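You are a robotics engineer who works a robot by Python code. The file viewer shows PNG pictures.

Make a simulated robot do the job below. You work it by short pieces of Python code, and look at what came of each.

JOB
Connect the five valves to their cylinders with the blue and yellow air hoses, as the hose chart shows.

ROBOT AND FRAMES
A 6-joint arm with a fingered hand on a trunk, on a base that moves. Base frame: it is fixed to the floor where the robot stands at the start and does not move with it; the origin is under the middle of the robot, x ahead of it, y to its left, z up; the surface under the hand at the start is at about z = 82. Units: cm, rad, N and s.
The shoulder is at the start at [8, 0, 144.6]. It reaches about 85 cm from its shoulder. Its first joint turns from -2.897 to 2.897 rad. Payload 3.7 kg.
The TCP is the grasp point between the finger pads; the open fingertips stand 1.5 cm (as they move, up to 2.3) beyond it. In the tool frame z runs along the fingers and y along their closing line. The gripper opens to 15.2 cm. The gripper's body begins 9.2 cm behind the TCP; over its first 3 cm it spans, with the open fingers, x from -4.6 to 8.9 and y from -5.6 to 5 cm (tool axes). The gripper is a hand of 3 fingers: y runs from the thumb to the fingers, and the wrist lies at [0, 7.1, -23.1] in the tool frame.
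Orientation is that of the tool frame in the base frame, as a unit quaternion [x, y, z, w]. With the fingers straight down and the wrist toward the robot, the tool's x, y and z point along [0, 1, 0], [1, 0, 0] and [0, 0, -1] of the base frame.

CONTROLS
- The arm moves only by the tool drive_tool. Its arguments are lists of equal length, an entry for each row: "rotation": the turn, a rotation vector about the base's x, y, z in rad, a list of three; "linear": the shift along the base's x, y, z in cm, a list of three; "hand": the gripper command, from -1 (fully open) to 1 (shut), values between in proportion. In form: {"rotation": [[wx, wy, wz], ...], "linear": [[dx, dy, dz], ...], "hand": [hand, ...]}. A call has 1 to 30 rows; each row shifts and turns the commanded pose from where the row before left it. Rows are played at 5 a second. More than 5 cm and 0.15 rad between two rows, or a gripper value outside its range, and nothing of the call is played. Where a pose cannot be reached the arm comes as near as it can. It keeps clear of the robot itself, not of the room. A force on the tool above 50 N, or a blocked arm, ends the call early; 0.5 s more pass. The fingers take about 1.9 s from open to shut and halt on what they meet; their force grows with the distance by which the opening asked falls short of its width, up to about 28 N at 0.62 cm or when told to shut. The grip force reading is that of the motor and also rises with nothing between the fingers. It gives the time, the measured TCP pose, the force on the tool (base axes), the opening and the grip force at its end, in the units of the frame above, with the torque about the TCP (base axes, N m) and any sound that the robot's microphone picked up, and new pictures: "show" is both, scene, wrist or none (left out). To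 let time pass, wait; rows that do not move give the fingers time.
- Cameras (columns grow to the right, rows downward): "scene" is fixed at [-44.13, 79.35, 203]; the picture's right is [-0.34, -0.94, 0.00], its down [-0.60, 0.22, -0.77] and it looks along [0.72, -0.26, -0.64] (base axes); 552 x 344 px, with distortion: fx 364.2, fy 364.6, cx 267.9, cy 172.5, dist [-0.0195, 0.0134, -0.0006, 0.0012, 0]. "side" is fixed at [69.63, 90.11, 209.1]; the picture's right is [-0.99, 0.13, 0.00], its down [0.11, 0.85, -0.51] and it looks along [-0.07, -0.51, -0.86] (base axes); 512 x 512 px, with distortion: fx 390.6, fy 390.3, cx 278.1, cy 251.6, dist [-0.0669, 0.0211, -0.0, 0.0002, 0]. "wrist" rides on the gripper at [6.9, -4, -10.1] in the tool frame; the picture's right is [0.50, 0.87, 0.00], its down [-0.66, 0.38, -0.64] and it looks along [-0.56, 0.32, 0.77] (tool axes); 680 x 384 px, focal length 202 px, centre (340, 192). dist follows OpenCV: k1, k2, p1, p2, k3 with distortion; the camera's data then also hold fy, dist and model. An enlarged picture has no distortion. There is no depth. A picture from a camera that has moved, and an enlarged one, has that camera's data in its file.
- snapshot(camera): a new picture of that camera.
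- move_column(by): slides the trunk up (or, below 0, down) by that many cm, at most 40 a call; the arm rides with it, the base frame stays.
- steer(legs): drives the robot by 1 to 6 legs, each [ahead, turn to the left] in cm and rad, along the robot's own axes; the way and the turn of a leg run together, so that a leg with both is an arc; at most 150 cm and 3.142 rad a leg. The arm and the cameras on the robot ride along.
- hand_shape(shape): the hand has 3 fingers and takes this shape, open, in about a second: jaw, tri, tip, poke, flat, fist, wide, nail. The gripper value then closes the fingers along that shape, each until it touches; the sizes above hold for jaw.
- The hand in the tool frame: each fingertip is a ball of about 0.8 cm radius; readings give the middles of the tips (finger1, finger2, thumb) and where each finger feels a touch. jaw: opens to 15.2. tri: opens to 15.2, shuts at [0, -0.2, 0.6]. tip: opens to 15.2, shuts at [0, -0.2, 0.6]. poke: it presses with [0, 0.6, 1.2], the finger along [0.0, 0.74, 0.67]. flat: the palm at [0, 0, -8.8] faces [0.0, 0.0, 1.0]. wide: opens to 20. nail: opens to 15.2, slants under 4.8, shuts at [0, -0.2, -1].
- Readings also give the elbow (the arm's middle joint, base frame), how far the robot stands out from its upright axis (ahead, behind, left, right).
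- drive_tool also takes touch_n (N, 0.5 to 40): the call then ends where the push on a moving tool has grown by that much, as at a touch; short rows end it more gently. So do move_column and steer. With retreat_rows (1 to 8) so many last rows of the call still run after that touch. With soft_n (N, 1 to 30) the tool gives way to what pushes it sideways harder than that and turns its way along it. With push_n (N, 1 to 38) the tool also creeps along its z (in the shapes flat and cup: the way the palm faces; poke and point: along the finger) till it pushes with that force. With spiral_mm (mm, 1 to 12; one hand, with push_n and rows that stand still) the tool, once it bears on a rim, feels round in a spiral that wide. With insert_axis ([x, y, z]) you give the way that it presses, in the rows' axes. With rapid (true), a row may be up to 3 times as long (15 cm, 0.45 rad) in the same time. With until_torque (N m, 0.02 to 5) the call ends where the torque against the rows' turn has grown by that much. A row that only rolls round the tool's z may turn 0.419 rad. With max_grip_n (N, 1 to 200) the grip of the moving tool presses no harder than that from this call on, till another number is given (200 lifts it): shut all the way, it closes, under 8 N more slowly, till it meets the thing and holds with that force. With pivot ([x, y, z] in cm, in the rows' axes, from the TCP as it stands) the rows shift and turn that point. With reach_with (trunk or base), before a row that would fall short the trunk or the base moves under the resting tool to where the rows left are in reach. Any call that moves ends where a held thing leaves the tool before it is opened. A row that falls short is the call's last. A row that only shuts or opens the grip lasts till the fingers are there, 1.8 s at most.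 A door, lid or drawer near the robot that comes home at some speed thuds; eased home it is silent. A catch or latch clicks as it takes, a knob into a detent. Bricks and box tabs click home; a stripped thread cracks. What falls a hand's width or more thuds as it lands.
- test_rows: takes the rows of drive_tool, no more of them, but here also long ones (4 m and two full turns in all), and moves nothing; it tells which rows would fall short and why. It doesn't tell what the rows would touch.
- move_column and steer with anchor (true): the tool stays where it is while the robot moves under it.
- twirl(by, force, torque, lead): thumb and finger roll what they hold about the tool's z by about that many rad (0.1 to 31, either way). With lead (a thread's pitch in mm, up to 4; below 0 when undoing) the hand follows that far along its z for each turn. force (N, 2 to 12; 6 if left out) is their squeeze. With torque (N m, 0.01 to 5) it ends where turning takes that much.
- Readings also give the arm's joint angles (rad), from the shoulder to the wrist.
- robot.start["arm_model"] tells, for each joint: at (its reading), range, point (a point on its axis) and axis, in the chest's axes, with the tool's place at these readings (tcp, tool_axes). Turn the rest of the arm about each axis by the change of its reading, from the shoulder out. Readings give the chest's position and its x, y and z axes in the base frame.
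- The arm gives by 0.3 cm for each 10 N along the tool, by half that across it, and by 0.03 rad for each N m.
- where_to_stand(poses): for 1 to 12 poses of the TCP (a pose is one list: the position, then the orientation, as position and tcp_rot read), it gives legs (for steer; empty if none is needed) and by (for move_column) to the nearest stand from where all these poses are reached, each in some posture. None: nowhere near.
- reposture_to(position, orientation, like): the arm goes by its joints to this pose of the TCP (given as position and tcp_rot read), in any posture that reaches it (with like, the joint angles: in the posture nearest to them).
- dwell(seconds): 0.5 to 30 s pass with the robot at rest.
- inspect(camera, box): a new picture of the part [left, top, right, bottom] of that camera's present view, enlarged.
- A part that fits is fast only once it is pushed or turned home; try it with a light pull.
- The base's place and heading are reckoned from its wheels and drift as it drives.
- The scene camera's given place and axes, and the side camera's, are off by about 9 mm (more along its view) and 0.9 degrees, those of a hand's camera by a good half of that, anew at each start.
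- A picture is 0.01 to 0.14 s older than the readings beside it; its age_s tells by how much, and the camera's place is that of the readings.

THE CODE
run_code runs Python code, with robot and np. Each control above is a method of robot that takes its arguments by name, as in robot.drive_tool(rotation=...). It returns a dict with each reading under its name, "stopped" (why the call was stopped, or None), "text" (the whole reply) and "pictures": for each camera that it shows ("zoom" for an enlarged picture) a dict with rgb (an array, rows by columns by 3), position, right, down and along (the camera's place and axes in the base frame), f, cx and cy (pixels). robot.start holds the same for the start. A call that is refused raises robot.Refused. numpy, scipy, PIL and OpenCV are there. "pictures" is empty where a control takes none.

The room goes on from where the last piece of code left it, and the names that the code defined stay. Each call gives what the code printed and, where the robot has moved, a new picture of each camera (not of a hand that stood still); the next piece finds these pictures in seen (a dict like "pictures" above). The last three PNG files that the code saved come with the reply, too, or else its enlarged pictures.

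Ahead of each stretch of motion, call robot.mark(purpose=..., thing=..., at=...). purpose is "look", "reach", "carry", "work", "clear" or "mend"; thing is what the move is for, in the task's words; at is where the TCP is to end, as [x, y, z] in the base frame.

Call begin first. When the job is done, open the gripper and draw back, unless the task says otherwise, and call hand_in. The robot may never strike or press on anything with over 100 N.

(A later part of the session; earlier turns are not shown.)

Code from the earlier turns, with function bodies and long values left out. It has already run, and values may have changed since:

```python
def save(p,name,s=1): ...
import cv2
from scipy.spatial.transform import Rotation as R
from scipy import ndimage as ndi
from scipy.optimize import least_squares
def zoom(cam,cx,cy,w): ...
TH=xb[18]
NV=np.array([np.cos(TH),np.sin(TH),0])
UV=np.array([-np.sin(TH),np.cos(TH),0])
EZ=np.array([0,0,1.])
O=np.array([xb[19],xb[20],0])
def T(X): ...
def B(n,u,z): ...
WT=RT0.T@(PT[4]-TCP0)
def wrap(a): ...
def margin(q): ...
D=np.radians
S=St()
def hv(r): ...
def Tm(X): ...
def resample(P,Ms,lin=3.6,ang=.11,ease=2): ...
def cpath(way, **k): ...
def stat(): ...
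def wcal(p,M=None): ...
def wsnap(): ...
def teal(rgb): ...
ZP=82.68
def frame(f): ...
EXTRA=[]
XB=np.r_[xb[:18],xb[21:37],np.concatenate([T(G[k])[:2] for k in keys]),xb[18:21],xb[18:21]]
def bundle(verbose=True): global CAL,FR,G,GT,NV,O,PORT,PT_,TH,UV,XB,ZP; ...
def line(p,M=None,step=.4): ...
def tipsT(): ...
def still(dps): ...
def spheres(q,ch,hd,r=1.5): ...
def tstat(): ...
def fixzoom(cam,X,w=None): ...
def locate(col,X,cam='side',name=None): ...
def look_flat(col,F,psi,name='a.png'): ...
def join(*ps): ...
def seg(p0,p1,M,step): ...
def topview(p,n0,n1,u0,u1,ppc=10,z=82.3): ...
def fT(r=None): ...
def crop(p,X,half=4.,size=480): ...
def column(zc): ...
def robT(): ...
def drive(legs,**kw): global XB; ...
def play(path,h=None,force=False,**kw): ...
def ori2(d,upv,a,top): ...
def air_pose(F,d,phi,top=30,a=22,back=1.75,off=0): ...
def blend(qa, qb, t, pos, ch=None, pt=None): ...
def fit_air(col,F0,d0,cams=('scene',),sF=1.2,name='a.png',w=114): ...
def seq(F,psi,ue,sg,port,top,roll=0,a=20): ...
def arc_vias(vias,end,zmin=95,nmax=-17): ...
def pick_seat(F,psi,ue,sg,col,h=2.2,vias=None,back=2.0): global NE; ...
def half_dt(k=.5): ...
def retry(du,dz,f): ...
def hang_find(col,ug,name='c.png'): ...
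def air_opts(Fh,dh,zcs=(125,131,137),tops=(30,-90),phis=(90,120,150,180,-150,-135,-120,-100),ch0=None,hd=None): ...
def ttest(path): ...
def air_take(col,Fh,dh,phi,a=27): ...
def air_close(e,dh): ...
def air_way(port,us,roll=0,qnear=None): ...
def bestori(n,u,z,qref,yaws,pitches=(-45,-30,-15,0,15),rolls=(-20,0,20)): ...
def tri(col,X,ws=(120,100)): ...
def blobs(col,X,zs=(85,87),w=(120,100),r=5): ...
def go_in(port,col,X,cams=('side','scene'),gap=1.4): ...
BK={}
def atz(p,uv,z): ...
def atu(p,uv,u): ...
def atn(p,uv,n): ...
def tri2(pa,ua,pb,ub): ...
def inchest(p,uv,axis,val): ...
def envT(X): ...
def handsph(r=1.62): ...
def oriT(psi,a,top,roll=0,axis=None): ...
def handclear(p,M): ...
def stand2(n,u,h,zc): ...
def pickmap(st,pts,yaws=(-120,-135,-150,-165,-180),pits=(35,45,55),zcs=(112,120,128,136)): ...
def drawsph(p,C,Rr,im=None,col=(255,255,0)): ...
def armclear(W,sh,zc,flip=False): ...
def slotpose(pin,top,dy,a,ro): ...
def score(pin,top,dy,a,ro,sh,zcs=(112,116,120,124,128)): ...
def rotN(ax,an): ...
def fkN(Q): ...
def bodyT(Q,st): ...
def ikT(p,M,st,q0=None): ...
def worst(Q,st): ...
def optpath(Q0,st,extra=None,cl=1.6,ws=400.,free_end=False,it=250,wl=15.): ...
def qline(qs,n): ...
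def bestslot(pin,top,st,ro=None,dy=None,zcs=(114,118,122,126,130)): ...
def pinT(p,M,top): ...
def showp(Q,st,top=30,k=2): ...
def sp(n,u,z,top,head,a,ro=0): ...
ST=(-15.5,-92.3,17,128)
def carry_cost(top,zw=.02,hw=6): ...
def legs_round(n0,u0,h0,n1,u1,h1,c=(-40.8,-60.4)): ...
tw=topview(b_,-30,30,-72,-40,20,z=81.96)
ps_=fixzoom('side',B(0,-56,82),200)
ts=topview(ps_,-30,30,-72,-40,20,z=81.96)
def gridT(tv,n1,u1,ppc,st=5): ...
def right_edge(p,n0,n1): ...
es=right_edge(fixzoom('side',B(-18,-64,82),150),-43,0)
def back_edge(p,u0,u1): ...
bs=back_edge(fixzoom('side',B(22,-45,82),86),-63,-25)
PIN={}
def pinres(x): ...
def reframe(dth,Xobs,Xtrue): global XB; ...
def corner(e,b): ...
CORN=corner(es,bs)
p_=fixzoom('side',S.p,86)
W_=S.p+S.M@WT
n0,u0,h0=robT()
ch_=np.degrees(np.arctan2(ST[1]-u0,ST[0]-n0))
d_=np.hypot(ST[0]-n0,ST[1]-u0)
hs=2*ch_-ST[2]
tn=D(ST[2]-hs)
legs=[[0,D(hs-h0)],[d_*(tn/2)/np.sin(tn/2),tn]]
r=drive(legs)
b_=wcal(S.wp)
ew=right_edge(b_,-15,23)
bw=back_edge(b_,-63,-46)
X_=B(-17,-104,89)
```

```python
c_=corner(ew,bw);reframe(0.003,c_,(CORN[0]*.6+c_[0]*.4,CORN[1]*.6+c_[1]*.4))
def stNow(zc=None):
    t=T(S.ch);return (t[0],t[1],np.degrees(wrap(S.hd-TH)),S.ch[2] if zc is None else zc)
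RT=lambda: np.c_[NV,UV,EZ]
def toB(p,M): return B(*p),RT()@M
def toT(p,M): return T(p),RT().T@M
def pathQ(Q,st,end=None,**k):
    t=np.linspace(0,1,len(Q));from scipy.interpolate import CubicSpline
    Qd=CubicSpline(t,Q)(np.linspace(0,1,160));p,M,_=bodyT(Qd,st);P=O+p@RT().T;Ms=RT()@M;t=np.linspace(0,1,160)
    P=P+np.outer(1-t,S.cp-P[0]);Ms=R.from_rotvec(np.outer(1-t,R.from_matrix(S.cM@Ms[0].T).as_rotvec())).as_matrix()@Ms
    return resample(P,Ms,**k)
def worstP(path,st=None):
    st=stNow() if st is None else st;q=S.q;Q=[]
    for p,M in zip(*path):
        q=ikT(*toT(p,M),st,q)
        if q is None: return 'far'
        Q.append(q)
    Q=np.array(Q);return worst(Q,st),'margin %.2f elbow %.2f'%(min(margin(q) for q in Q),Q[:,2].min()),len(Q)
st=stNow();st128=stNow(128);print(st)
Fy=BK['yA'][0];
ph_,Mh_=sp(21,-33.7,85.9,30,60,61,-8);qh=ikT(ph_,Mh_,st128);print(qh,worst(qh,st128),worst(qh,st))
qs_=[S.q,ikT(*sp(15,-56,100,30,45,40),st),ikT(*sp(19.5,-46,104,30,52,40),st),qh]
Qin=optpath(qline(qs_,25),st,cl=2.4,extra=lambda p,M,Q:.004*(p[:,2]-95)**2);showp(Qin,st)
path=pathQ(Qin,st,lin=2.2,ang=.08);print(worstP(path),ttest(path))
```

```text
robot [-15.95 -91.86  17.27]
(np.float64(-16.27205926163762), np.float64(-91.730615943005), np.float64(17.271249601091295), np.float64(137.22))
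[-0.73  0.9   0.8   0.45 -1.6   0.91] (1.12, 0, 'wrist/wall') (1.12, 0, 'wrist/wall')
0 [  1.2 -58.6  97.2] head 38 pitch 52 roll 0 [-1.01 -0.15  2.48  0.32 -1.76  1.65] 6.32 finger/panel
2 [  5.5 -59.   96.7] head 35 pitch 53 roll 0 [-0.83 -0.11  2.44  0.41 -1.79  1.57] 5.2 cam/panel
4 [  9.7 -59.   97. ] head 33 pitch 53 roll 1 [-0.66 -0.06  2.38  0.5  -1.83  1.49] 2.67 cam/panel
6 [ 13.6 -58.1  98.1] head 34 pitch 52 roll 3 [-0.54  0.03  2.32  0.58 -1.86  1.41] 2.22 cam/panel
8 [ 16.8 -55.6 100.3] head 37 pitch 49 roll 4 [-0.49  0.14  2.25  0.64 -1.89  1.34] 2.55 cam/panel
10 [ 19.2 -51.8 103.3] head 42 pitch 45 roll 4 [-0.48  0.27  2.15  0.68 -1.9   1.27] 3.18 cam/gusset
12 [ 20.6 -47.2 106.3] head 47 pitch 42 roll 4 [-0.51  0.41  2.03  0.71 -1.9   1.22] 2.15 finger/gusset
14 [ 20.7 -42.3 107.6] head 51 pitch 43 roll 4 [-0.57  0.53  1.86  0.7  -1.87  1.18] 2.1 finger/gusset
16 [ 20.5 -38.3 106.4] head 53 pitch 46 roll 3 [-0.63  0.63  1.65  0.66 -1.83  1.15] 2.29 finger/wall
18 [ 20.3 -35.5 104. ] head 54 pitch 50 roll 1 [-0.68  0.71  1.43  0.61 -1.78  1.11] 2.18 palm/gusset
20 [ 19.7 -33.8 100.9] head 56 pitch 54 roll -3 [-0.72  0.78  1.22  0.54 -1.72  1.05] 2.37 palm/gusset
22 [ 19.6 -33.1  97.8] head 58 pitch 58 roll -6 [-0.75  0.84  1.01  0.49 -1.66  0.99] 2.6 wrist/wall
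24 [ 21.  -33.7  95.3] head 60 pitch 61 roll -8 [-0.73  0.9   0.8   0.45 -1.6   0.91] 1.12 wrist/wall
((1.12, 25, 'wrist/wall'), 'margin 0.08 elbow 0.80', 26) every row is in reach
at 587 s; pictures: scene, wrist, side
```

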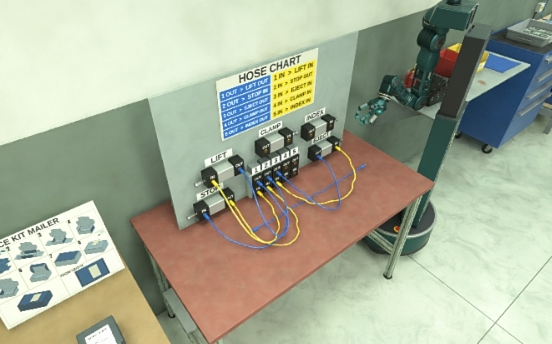

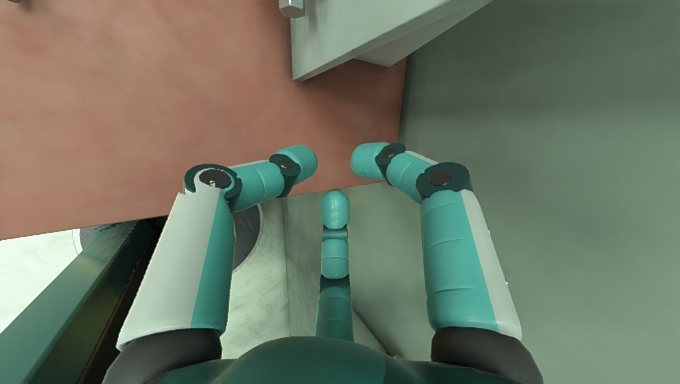

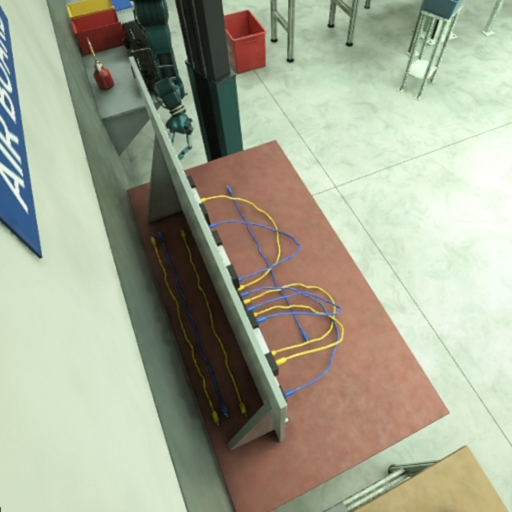

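```python
qh=ikT(*sp(20.4,-33.7,85.9,30,60,61,-8),st128);print(worst(qh,st128),worst(qh,st))
Qin[-1]=qh;Qin=optpath(Qin,st,cl=2.4,extra=lambda p,M,Q:.004*(p[:,2]-95)**2)
path=pathQ(Qin,st,lin=2.0,ang=.07);print(worstP(path))
robot.mark(purpose='reach',thing=S.thing,at=B(21,-33.7,83.5).tolist())
play(path);stat()
def sideview(name='b.png',X=None,w=130):
    X=S.p+S.M@np.array([0,0,-8]) if X is None else X;p_=fixzoom('side',X,w);C_,R_,N_=spheres(S.q,S.ch,S.hd,2.1);W_=S.p+S.M@WT
    save(drawsph(p_,list(S.p+S.tips@S.M.T)+[W_,S.p+S.M@np.array([7.6,-4.4,-10.9])],[.8]*3+[4.3,1.9]),name,2)
sideview();S.wp=wsnap();save(S.wp,'c.png',2)
Fs,ps_,_=locate('y',B(21,-33.5,82.7));Fw,pw=look_flat('y',Fs,ps_)
```

```text
(1.02, 0, 'fore/gusset') (1.72, 0, 'wrist/wall')
((1.72, 27, 'wrist/wall'), 'margin 0.08 elbow 0.83', 28)
T [ 20.47 -33.31  96.21] err [-0.02 -0.09 -0.06] 0.007 F [1.22 0.57 0.  ] q [-0.74  0.89  0.82  0.46 -1.61  0.93] zc 137.34 tips r [2.2  2.05 2.15] z [0.6  0.62 0.59] grip 0.1 
side F [ 21.01 -34.99] yaw -90.0 e 0.31
flat [ 21.31 -35.14] yaw -90.3 shift [ 0.3  -0.15] inl 93 e 0.52
at 593 s; pictures: scene, wrist, side, b.png, c.png, a.png
```

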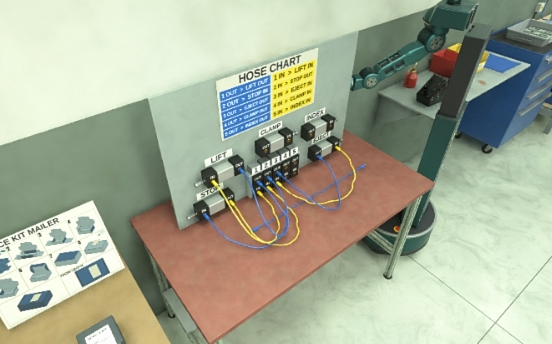

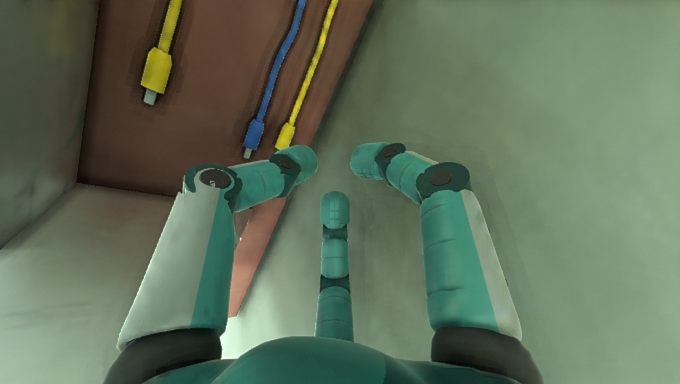

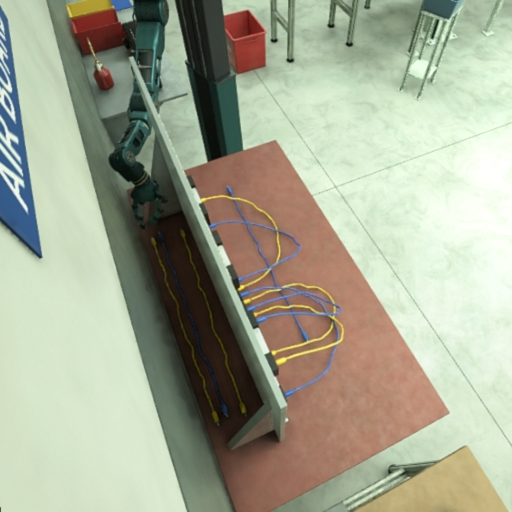

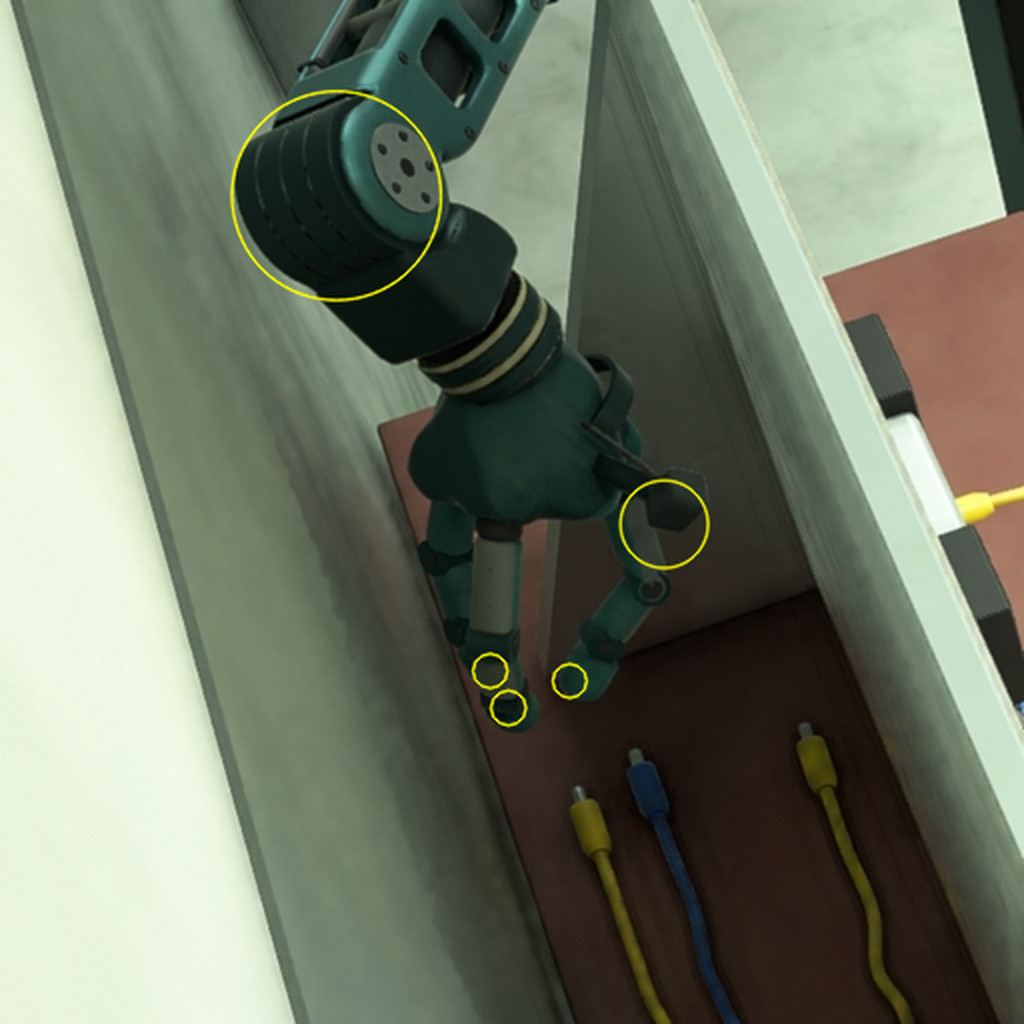

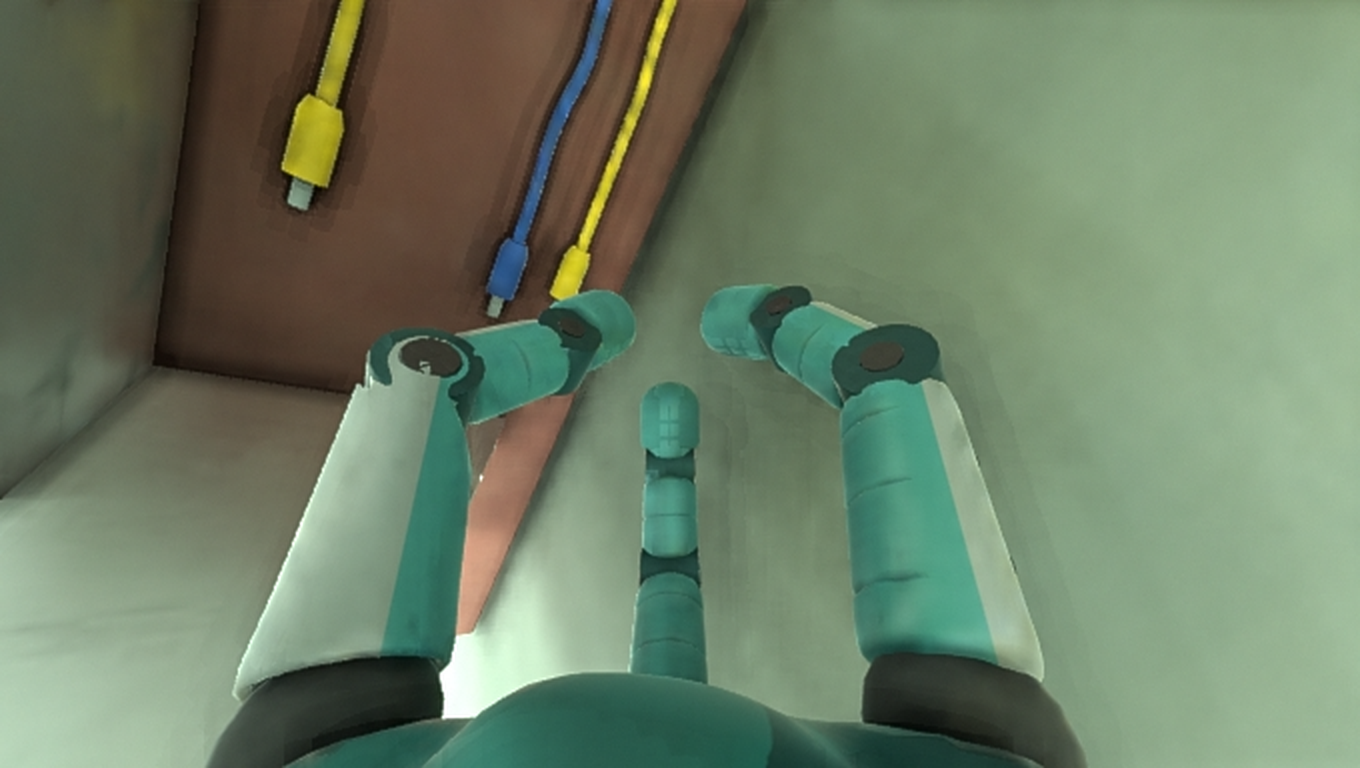

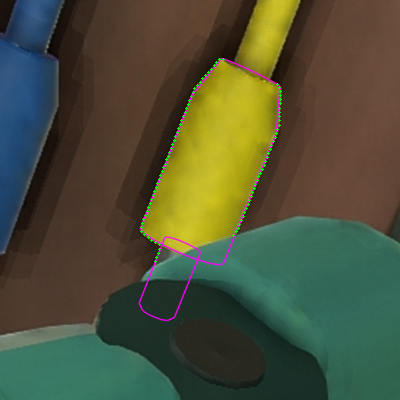

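```python
reframe(0.,(21.28,-35.1),(21.01,-34.99));st128=stNow(128);print(worst(S.q,st128))
column(128);stat();print(tipsT().round(2))
sideview();Fw,pw=look_flat('y',B(21.01,-34.99,ZP),dirv0 if False else D(-90));save(S.wp,'c.png',2)
```

```text
robot [-16.21 -91.75  17.27]
(0.73, 0, 'fore/gusset')
T [ 20.12 -33.11  87.05] err [-0.12 -0.02  0.12] 0.007 F [-0.5  -0.27  0.9 ] q [-0.74  0.89  0.82  0.46 -1.62  0.93] zc 127.85 tips r [2.2  2.05 2.15] z [0.6  0.62 0.59] grip 0.0 
[[ 21.13 -31.13  87.57]
 [ 21.5  -34.56  86.28]
 [ 18.32 -32.87  85.76]]
flat [ 21.   -34.94] yaw -90.3 shift [-0.01  0.05] inl 70 e 0.73
at 595 s; pictures: scene, wrist, side, b.png, a.png, c.png
```

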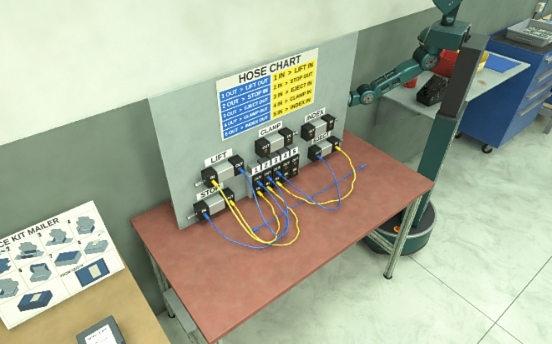

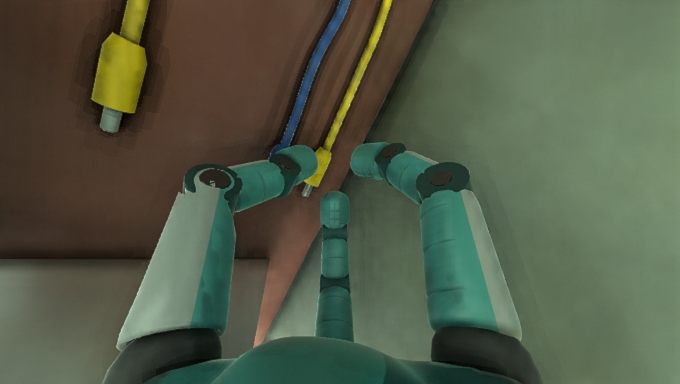

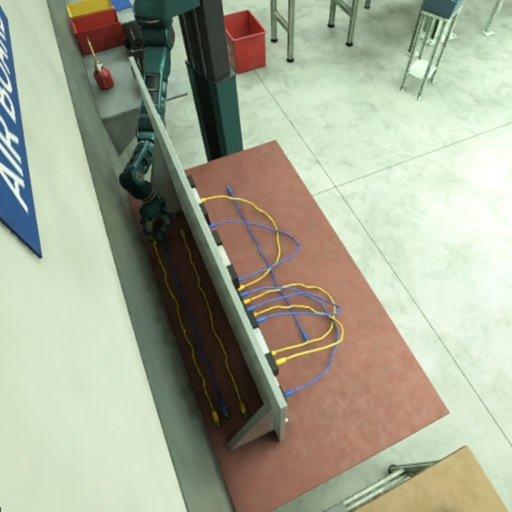

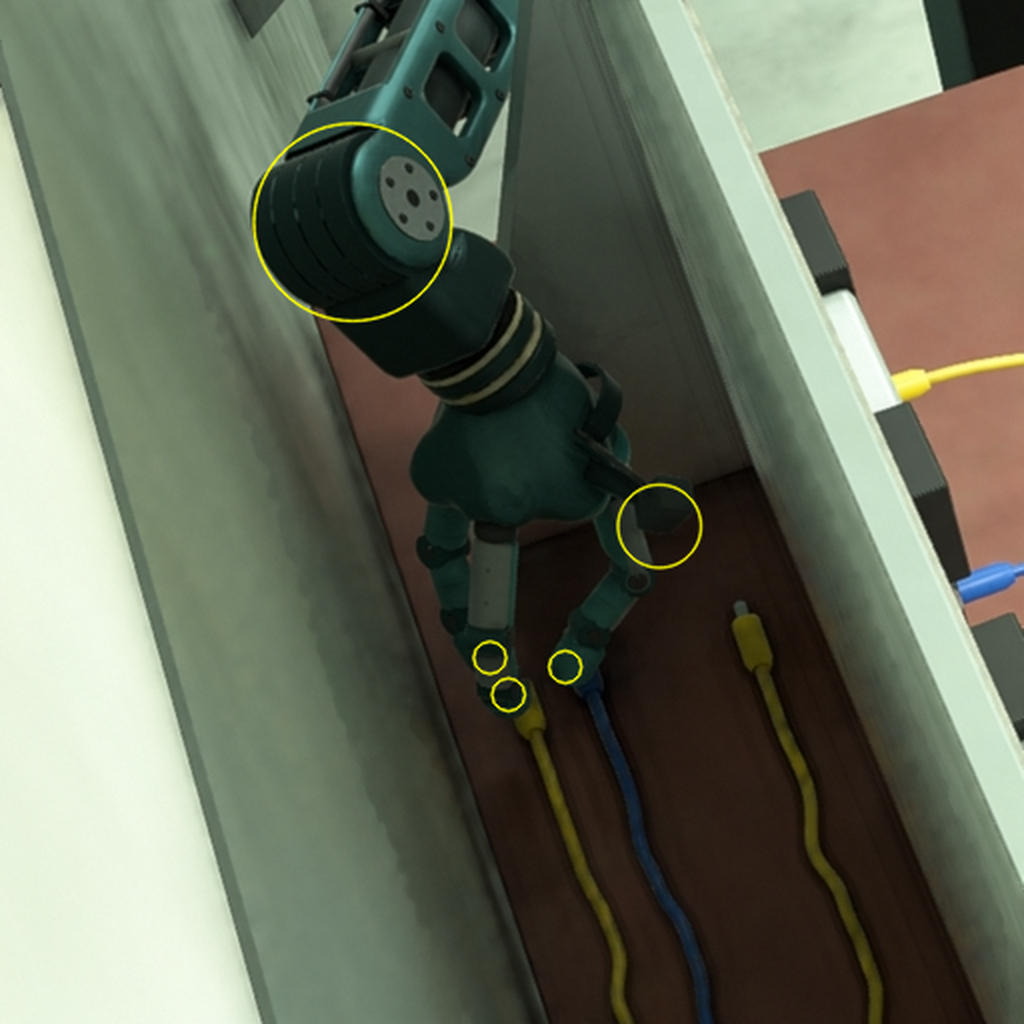

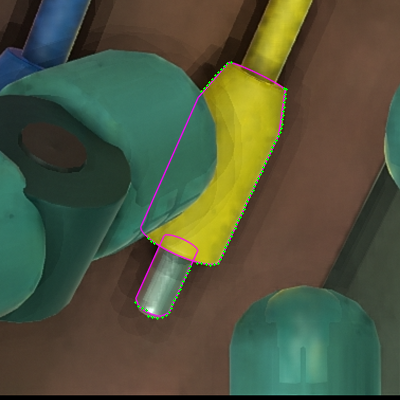

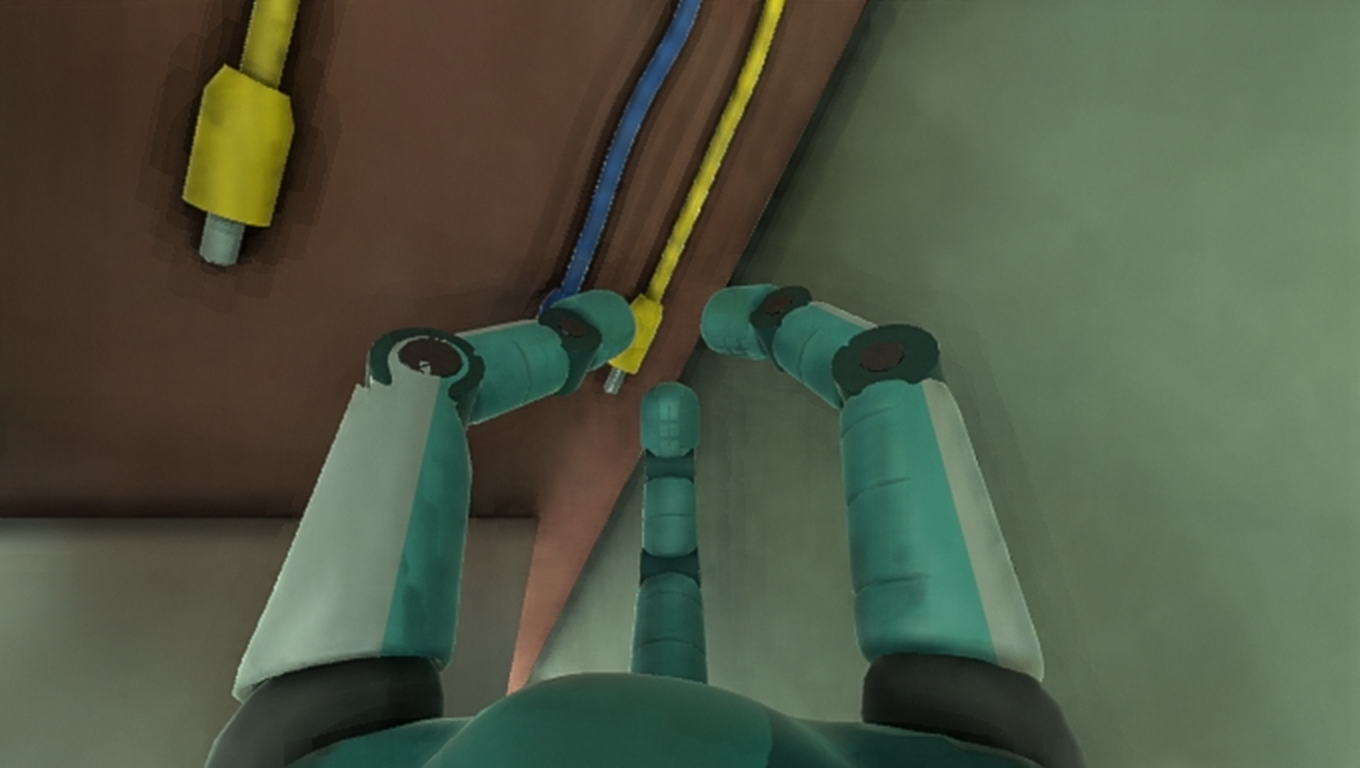

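```python
def pairpose(n,u,zlow,head,a,ro=0,top=None,tips=None):
    top=S.top if top is None else top;tp=(S.tips if tips is None else tips)[[i for i,t_ in enumerate((30,150,-90)) if t_!=top]]
    M=oriT(D(head),D(a),top,D(ro));w=tp@M.T;p=np.array([n,u,0.])-w.mean(0);p[2]=zlow-w[:,2].min();return toB(p,M)
def lowtips(): return tipsT()[[i for i,t_ in enumerate((30,150,-90)) if t_!=S.top]]
off=S.cp-S.p
k0=pairpose(21.0,-33.35,84.2,60,61,-8);k1=pairpose(21.0,-33.35,82.45,60,61,-8)
path=join(line(k0[0]+off*[1,1,0],k0[1],.7),seg(k0[0]+off*[1,1,0],k1[0]+off*[1,1,0],k0[1],.3));print(worstP(path))
k2=pairpose(19.3,-33.6,82.9,56,63,-1.5);print(worstP((np.array([k2[0]]),np.array([k2[1]]))))
r=play(path,touch_n=3.5);print(bool(r['stopped']),fT().round(1),lowtips().round(2).tolist(),S.r.get('touch'))
save(wsnap(),'c.png',2)
```

```text
((0.8, 8, 'fore/gusset'), 'margin 0.42 elbow 0.55', 9)
((0.63, 0, 'wrist/wall'), 'margin 0.52 elbow 0.66', 1)
True [0.8 0.5 1.3] [[22.53, -34.15, 83.46], [19.35, -32.46, 82.94]] [None, None, [-0.5, -2.44, 1.21]]
at 597 s; pictures: scene, wrist, side, c.png
```

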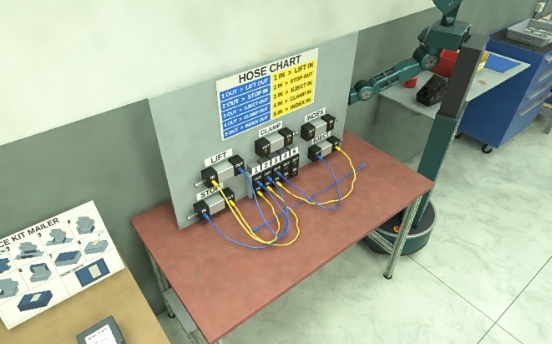

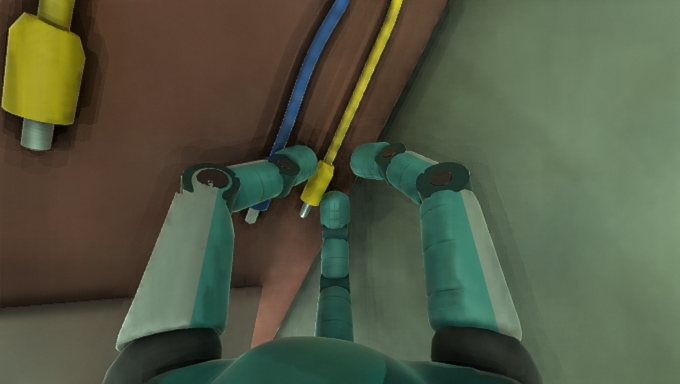

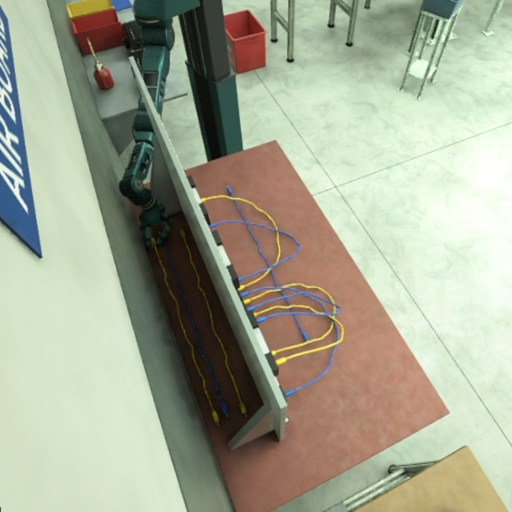

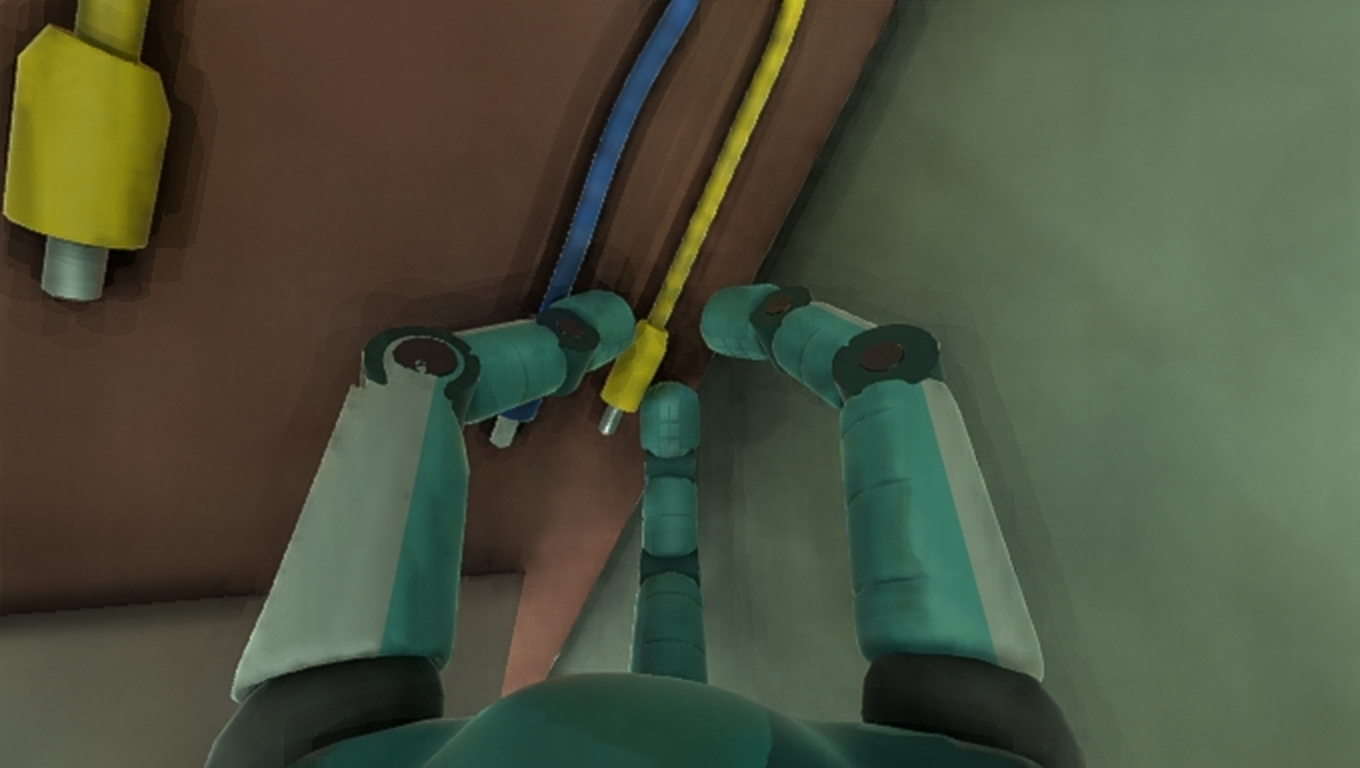

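```python
robot.mark(purpose='work',thing=S.thing,at=k2[0].tolist())
km=pairpose(20.6,-33.4,83.05,59,61.5,-6.5);k2=pairpose(19.2,-33.7,83.0,56,63,-.5)
path=cpath([km,k2],lin=.45,ang=.03,ease=1);print(worstP(path))
play(path);print(fT().round(1),lowtips().round(2).tolist(),S.r.get('touch'))
Fw,pw=look_flat('y',B(19.2,-35.,ZP),D(-105));save(S.wp,'c.png',2)
```

```text
((0.4, 5, 'wrist/wall'), 'margin 0.51 elbow 0.60', 6)
[0.6 0.2 1. ] [[20.6, -34.82, 83.1], [17.52, -32.89, 83.03]] [None, None, [-0.51, -2.42, 1.22]]
flat [ 19.04 -35.12] yaw -98.1 shift [-0.16 -0.12] inl 90 e 0.77
at 599 s; pictures: scene, wrist, side, a.png, c.png
```

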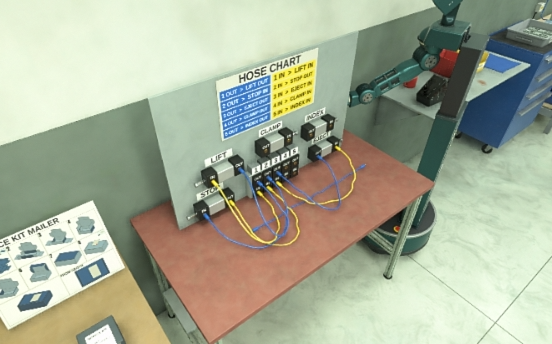

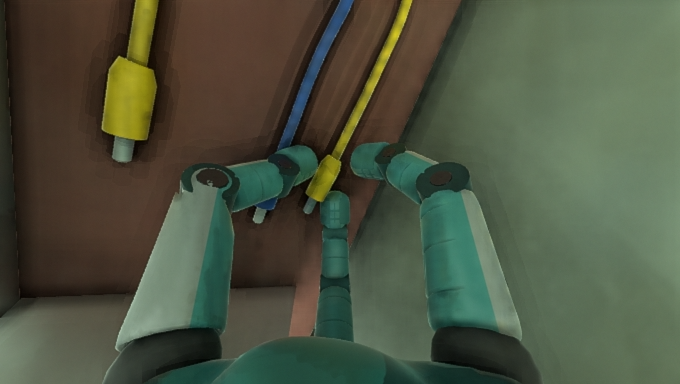

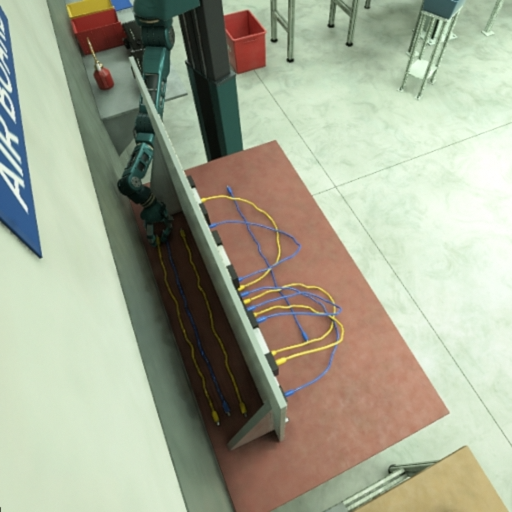

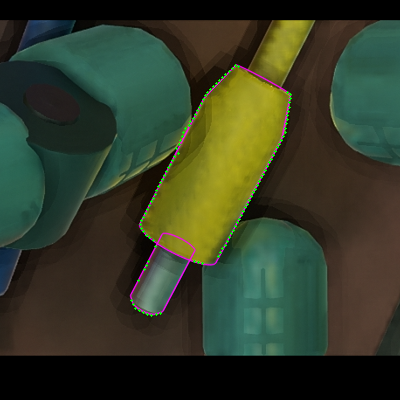

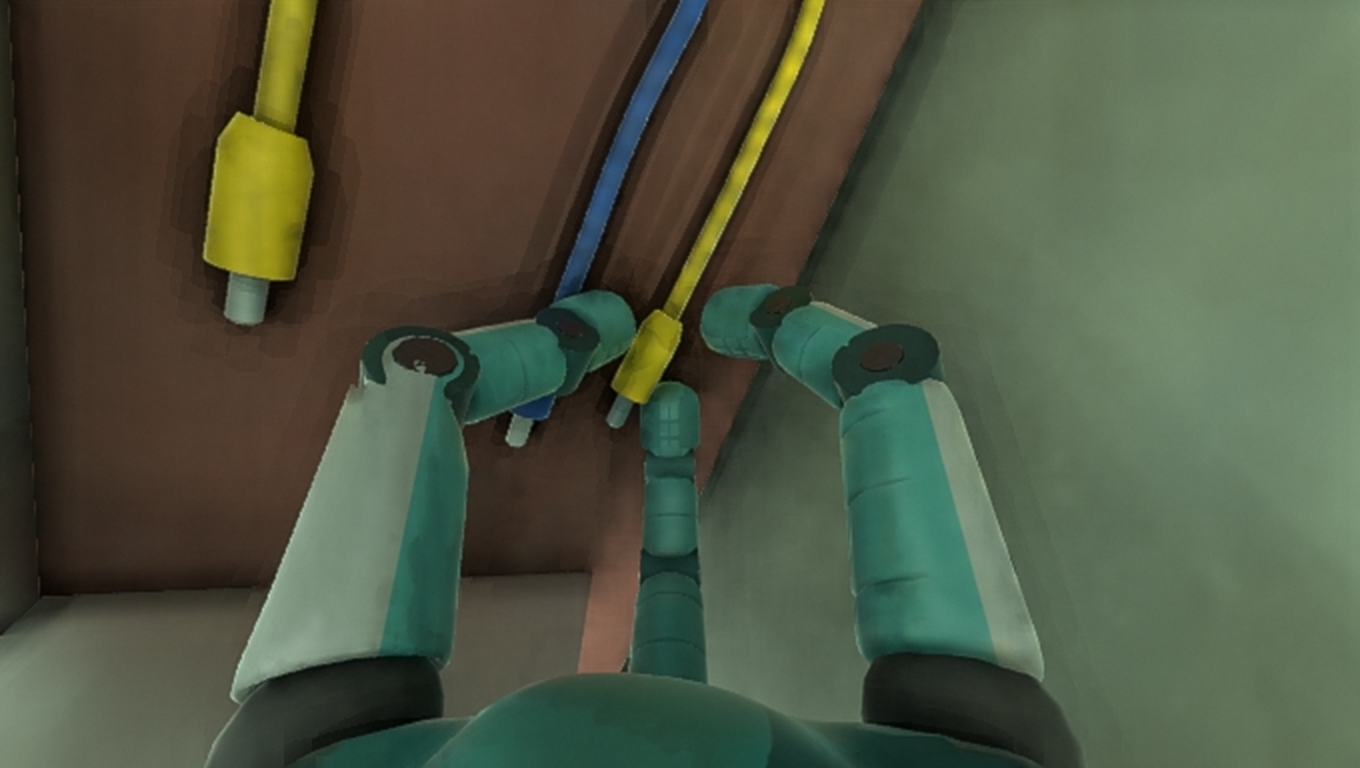

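```python
r=play(still([.18*UV+.05*NV,.17*UV+.03*NV-.06*EZ,-.14*EZ]));print(fT().round(1),lowtips().round(2).tolist(),S.r.get('touch'))
r=play(still([0*EZ]*4),hv(1.24),max_grip_n=5);tstat()
Fw,pw=look_flat('y',B(18.8,-35.,ZP),D(-115));save(wcal(zoom('wrist',334,175,130)),'c.png')
```

```text
[-0.2 -1.3  4.3] [[20.77, -34.4, 83.1], [17.68, -32.48, 83.03]] [None, None, [-0.53, -2.29, 1.5]]
F [-0.08  0.44  3.1 ] w 1.63 g 3.0 tips r [1.15 1.67 1.52] z [0.57 0.59 0.53] touch [None, [-1.32, 0.15, 0.62], [-0.35, -1.08, 0.91]] 
 tips [[20.43, -31.89, 83.91], [20.63, -34.12, 83.01], [18.35, -32.56, 83.05]] touch [[19.97, -33.92, 82.86], [18.87, -32.78, 82.68]]
flat [ 19.01 -35.  ] yaw -106.7 shift [0.21 0.  ] inl 67 e 1.14
at 601 s; pictures: scene, wrist, side, a.png, c.png
```

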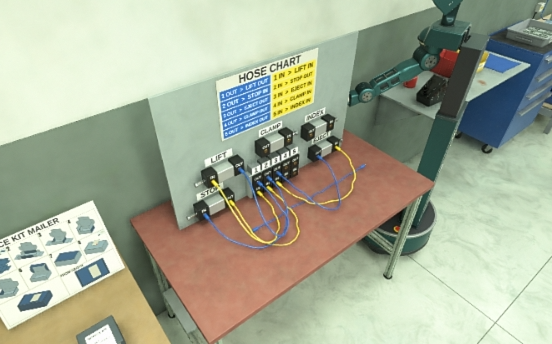

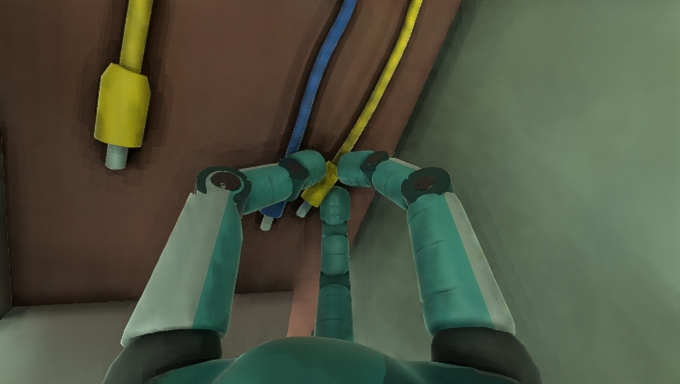

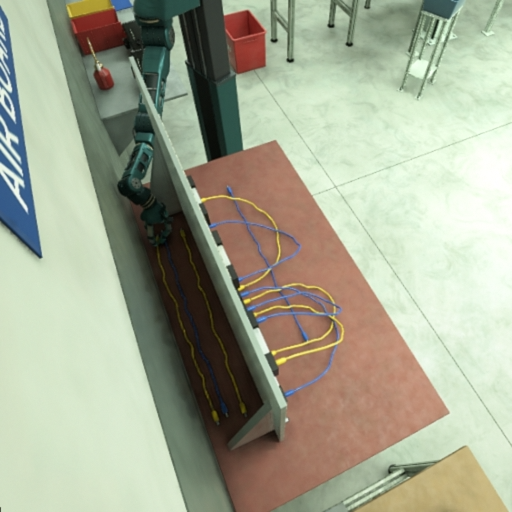

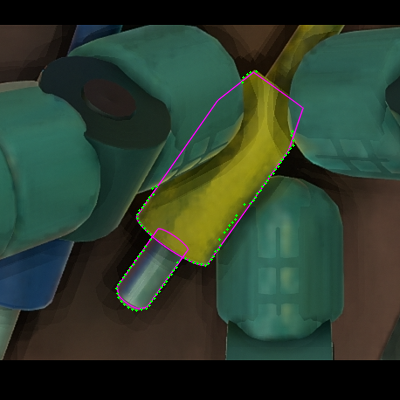

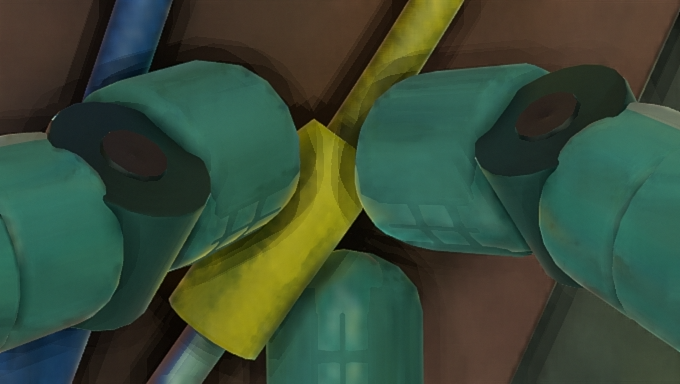

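```python
def plan_out(nend,uend=-57.5,head=50,a=72):
    st=stNow();qd=ikT(*sp(nend,uend,83.8,30,head,a),st);p0=pinT(*toT(S.cp,S.cM),30);q0=ikT(*toT(S.cp+.9*EZ,S.cM),st,S.q)
    qs_=[q0,ikT(*sp(19,-36,97,30,57,45),st),ikT(*sp(19,-48,100,30,50,35),st),ikT(*sp(15,-57,88,30,40,40),st),ikT(*sp(-5,-57,84,30,35,55),st),qd]
    Q=optpath(qline(qs_,37),st,extra=carry_cost(30,zw=.012),ws=400.,it=600,wl=8,cl=1.6);showp(Q,st,k=3)
    p,M,_=bodyT(Q,st);from scipy.interpolate import CubicSpline
    p,M,_=bodyT(CubicSpline(np.linspace(0,1,len(Q)),Q)(np.linspace(0,1,160)),st);P=np.vstack([S.cp,O+p@RT().T]);Ms=np.concatenate([[S.cM],RT()@M])
    pe_,Me_=P[-1]-.55*EZ,Ms[-1];P[-12:]-=np.outer(np.linspace(0,.5,12),EZ)
    path=resample(P,Ms,lin=2.4,ang=.07,ease=3);print(worstP(path),ttest(path));return path
path=plan_out(-32)
print(Tm(path[0]).round(1).tolist())
```

```text
0 [ 19.4 -33.2  83.8] head 56 pitch 63 roll -0 [-0.71  0.92  0.65  0.58 -1.5   0.92] 0.32 wrist/wall
3 [ 18.6 -32.6  87.5] head 59 pitch 60 roll -1 [-0.73  0.87  0.89  0.57 -1.63  0.96] 1.52 fore/gusset
6 [ 19.6 -32.9  92.8] head 57 pitch 56 roll -1 [-0.71  0.84  1.14  0.58 -1.74  1.04] 1.54 palm/gusset
9 [ 21.2 -35.9  99.5] head 54 pitch 48 roll 2 [-0.64  0.76  1.51  0.66 -1.85  1.14] 1.14 palm/gusset
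12 [ 21.8 -43.6 101.2] head 52 pitch 39 roll 6 [-0.5   0.54  1.93  0.78 -1.91  1.17] 0.72 finger/gusset
15 [ 18.6 -51.8  93.7] head 49 pitch 42 roll 4 [-0.44  0.24  2.14  0.76 -1.91  1.12] 2.39 cam/panel
18 [ 12.3 -56.7  87. ] head 47 pitch 51 roll 2 [-0.52  0.03  2.23  0.66 -1.9   1.18] 2.06 cam/panel
21 [  7.1 -58.7  84.3] head 42 pitch 58 roll 0 [-0.68 -0.06  2.28  0.56 -1.86  1.39] 3.6 finger/table
24 [  1.7 -58.4  83.8] head 37 pitch 63 roll -0 [-0.89 -0.08  2.31  0.47 -1.81  1.65] 3.29 finger/table
27 [ -4.9 -57.1  83.8] head 36 pitch 66 roll 0 [-1.14 -0.06  2.3   0.39 -1.76  1.91] 3.48 finger/table
30 [-13.  -56.1  83.8] head 38 pitch 70 roll 0 [-1.41 -0.    2.25  0.32 -1.73  2.12] 3.62 finger/table
33 [-22.3 -56.1  83.8] head 43 pitch 72 roll 0 [-1.68  0.08  2.16  0.25 -1.68  2.27] 3.7 finger/table
36 [-32.  -57.5  83.8] head 50 pitch 72 roll 0 [-1.94  0.18  2.03  0.18 -1.63  2.39] 3.56 fore/column
((0.32, 0, 'wrist/wall'), 'margin 0.10 elbow 0.64', 43) every row is in reach
[[19.7, -32.8, 84.4], [19.2, -32.5, 85.4], [18.8, -32.2, 87.1], [18.9, -32.2, 89.5], [19.3, -32.4, 91.8], [19.8, -32.7, 94.1], [20.4, -33.2, 96.3], [21.0, -34.1, 98.4], [21.3, -35.4, 100.3], [21.5, -37.3, 101.7], [21.6, -39.5, 102.4], [21.8, -41.9, 102.6], [21.9, -44.2, 102.0], [21.8, -46.2, 100.9], [21.3, -47.9, 99.4], [20.6, -49.4, 97.7], [19.6, -50.8, 96.0], [18.5, -52.0, 94.4], [17.2, -53.2, 92.7], [15.9, -54.3, 91.2], [14.4, -55.3, 89.7], [12.8, -56.3, 88.2], [11.0, -57.2, 87.0], [9.1, -58.0, 85.9], [6.9, -58.4, 85.2], [4.6, -58.4, 84.8], [2.2, -58.1, 84.7], [-0.1, -57.7, 84.7], [-2.4, -57.2, 84.7], [-4.7, -56.8, 84.7], [-7.0, -56.4, 84.7], [-9.4, -56.1, 84.7], [-11.7, -55.8, 84.7], [-14.1, -55.6, 84.7], [-16.4, -55.5, 84.6], [-18.8, -55.5, 84.6], [-21.1, -55.6, 84.6], [-23.5, -55.8, 84.6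], [-25.8, -56.0, 84.5], [-28.1, -56.3, 84.3], [-29.9, -56.7, 84.2], [-31.0, -56.9, 84.2], [-31.6, -57.0, 84.1]]
at 601 s; pictures: scene, wrist, side
```

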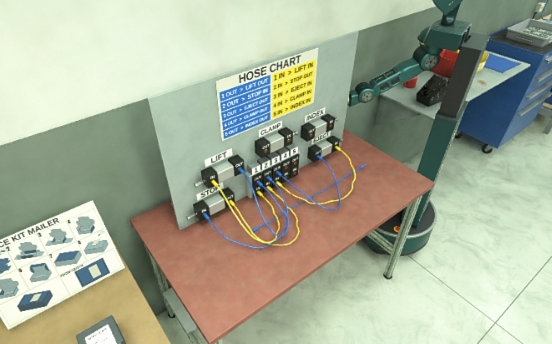

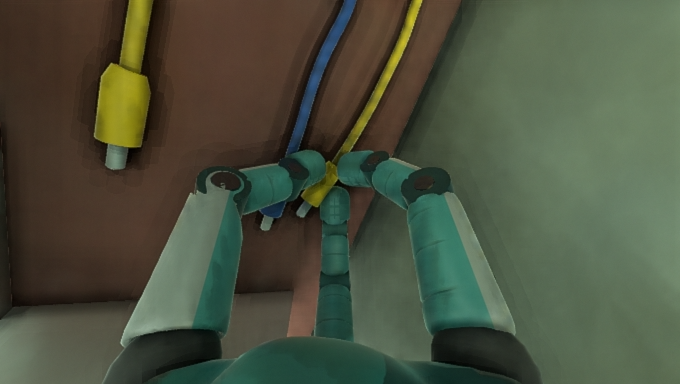

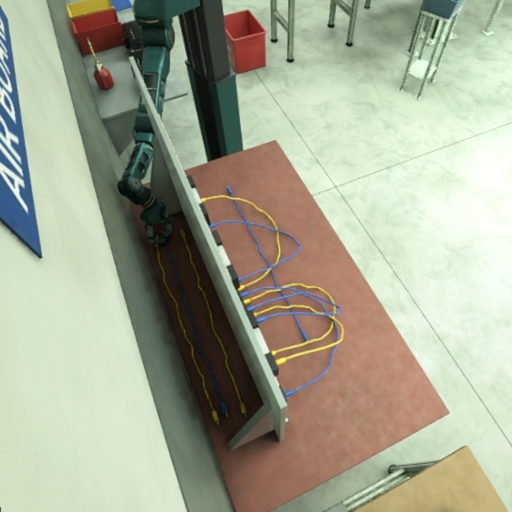

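```python
def bump(path,h=.9):
    t=Tm(path[0]);return path[0]+np.outer(h*np.exp(-((t[:,1]+43)/5)**2)*(t[:,2]>95),EZ),path[1]
path=bump(path);print(worstP(path))
robot.mark(purpose='carry',thing=S.thing+', out to the right strip',at=path[0][-1].tolist())
r=play((path[0][:3],path[1][:3]),max_grip_n=6);tstat();save(wcal(zoom('wrist',334,175,130)),'c.png');sideview()
```

```text
((0.32, 0, 'wrist/wall'), 'margin 0.08 elbow 0.64', 43)
F [0.09 0.29 0.2 ] w 1.54 g 2.8 tips r [1.08 1.64 1.39] z [0.41 0.62 0.55] touch [None, [-1.26, 0.14, 0.61], [-0.29, -0.9, 0.81]] 
 tips [[19.22, -31.35, 87.35], [19.6, -33.46, 86.25], [17.45, -32.04, 86.32]] touch [[18.98, -33.25, 86.17], [18.0, -32.2, 86.12]]
at 602 s; pictures: scene, wrist, side, c.png, b.png
```

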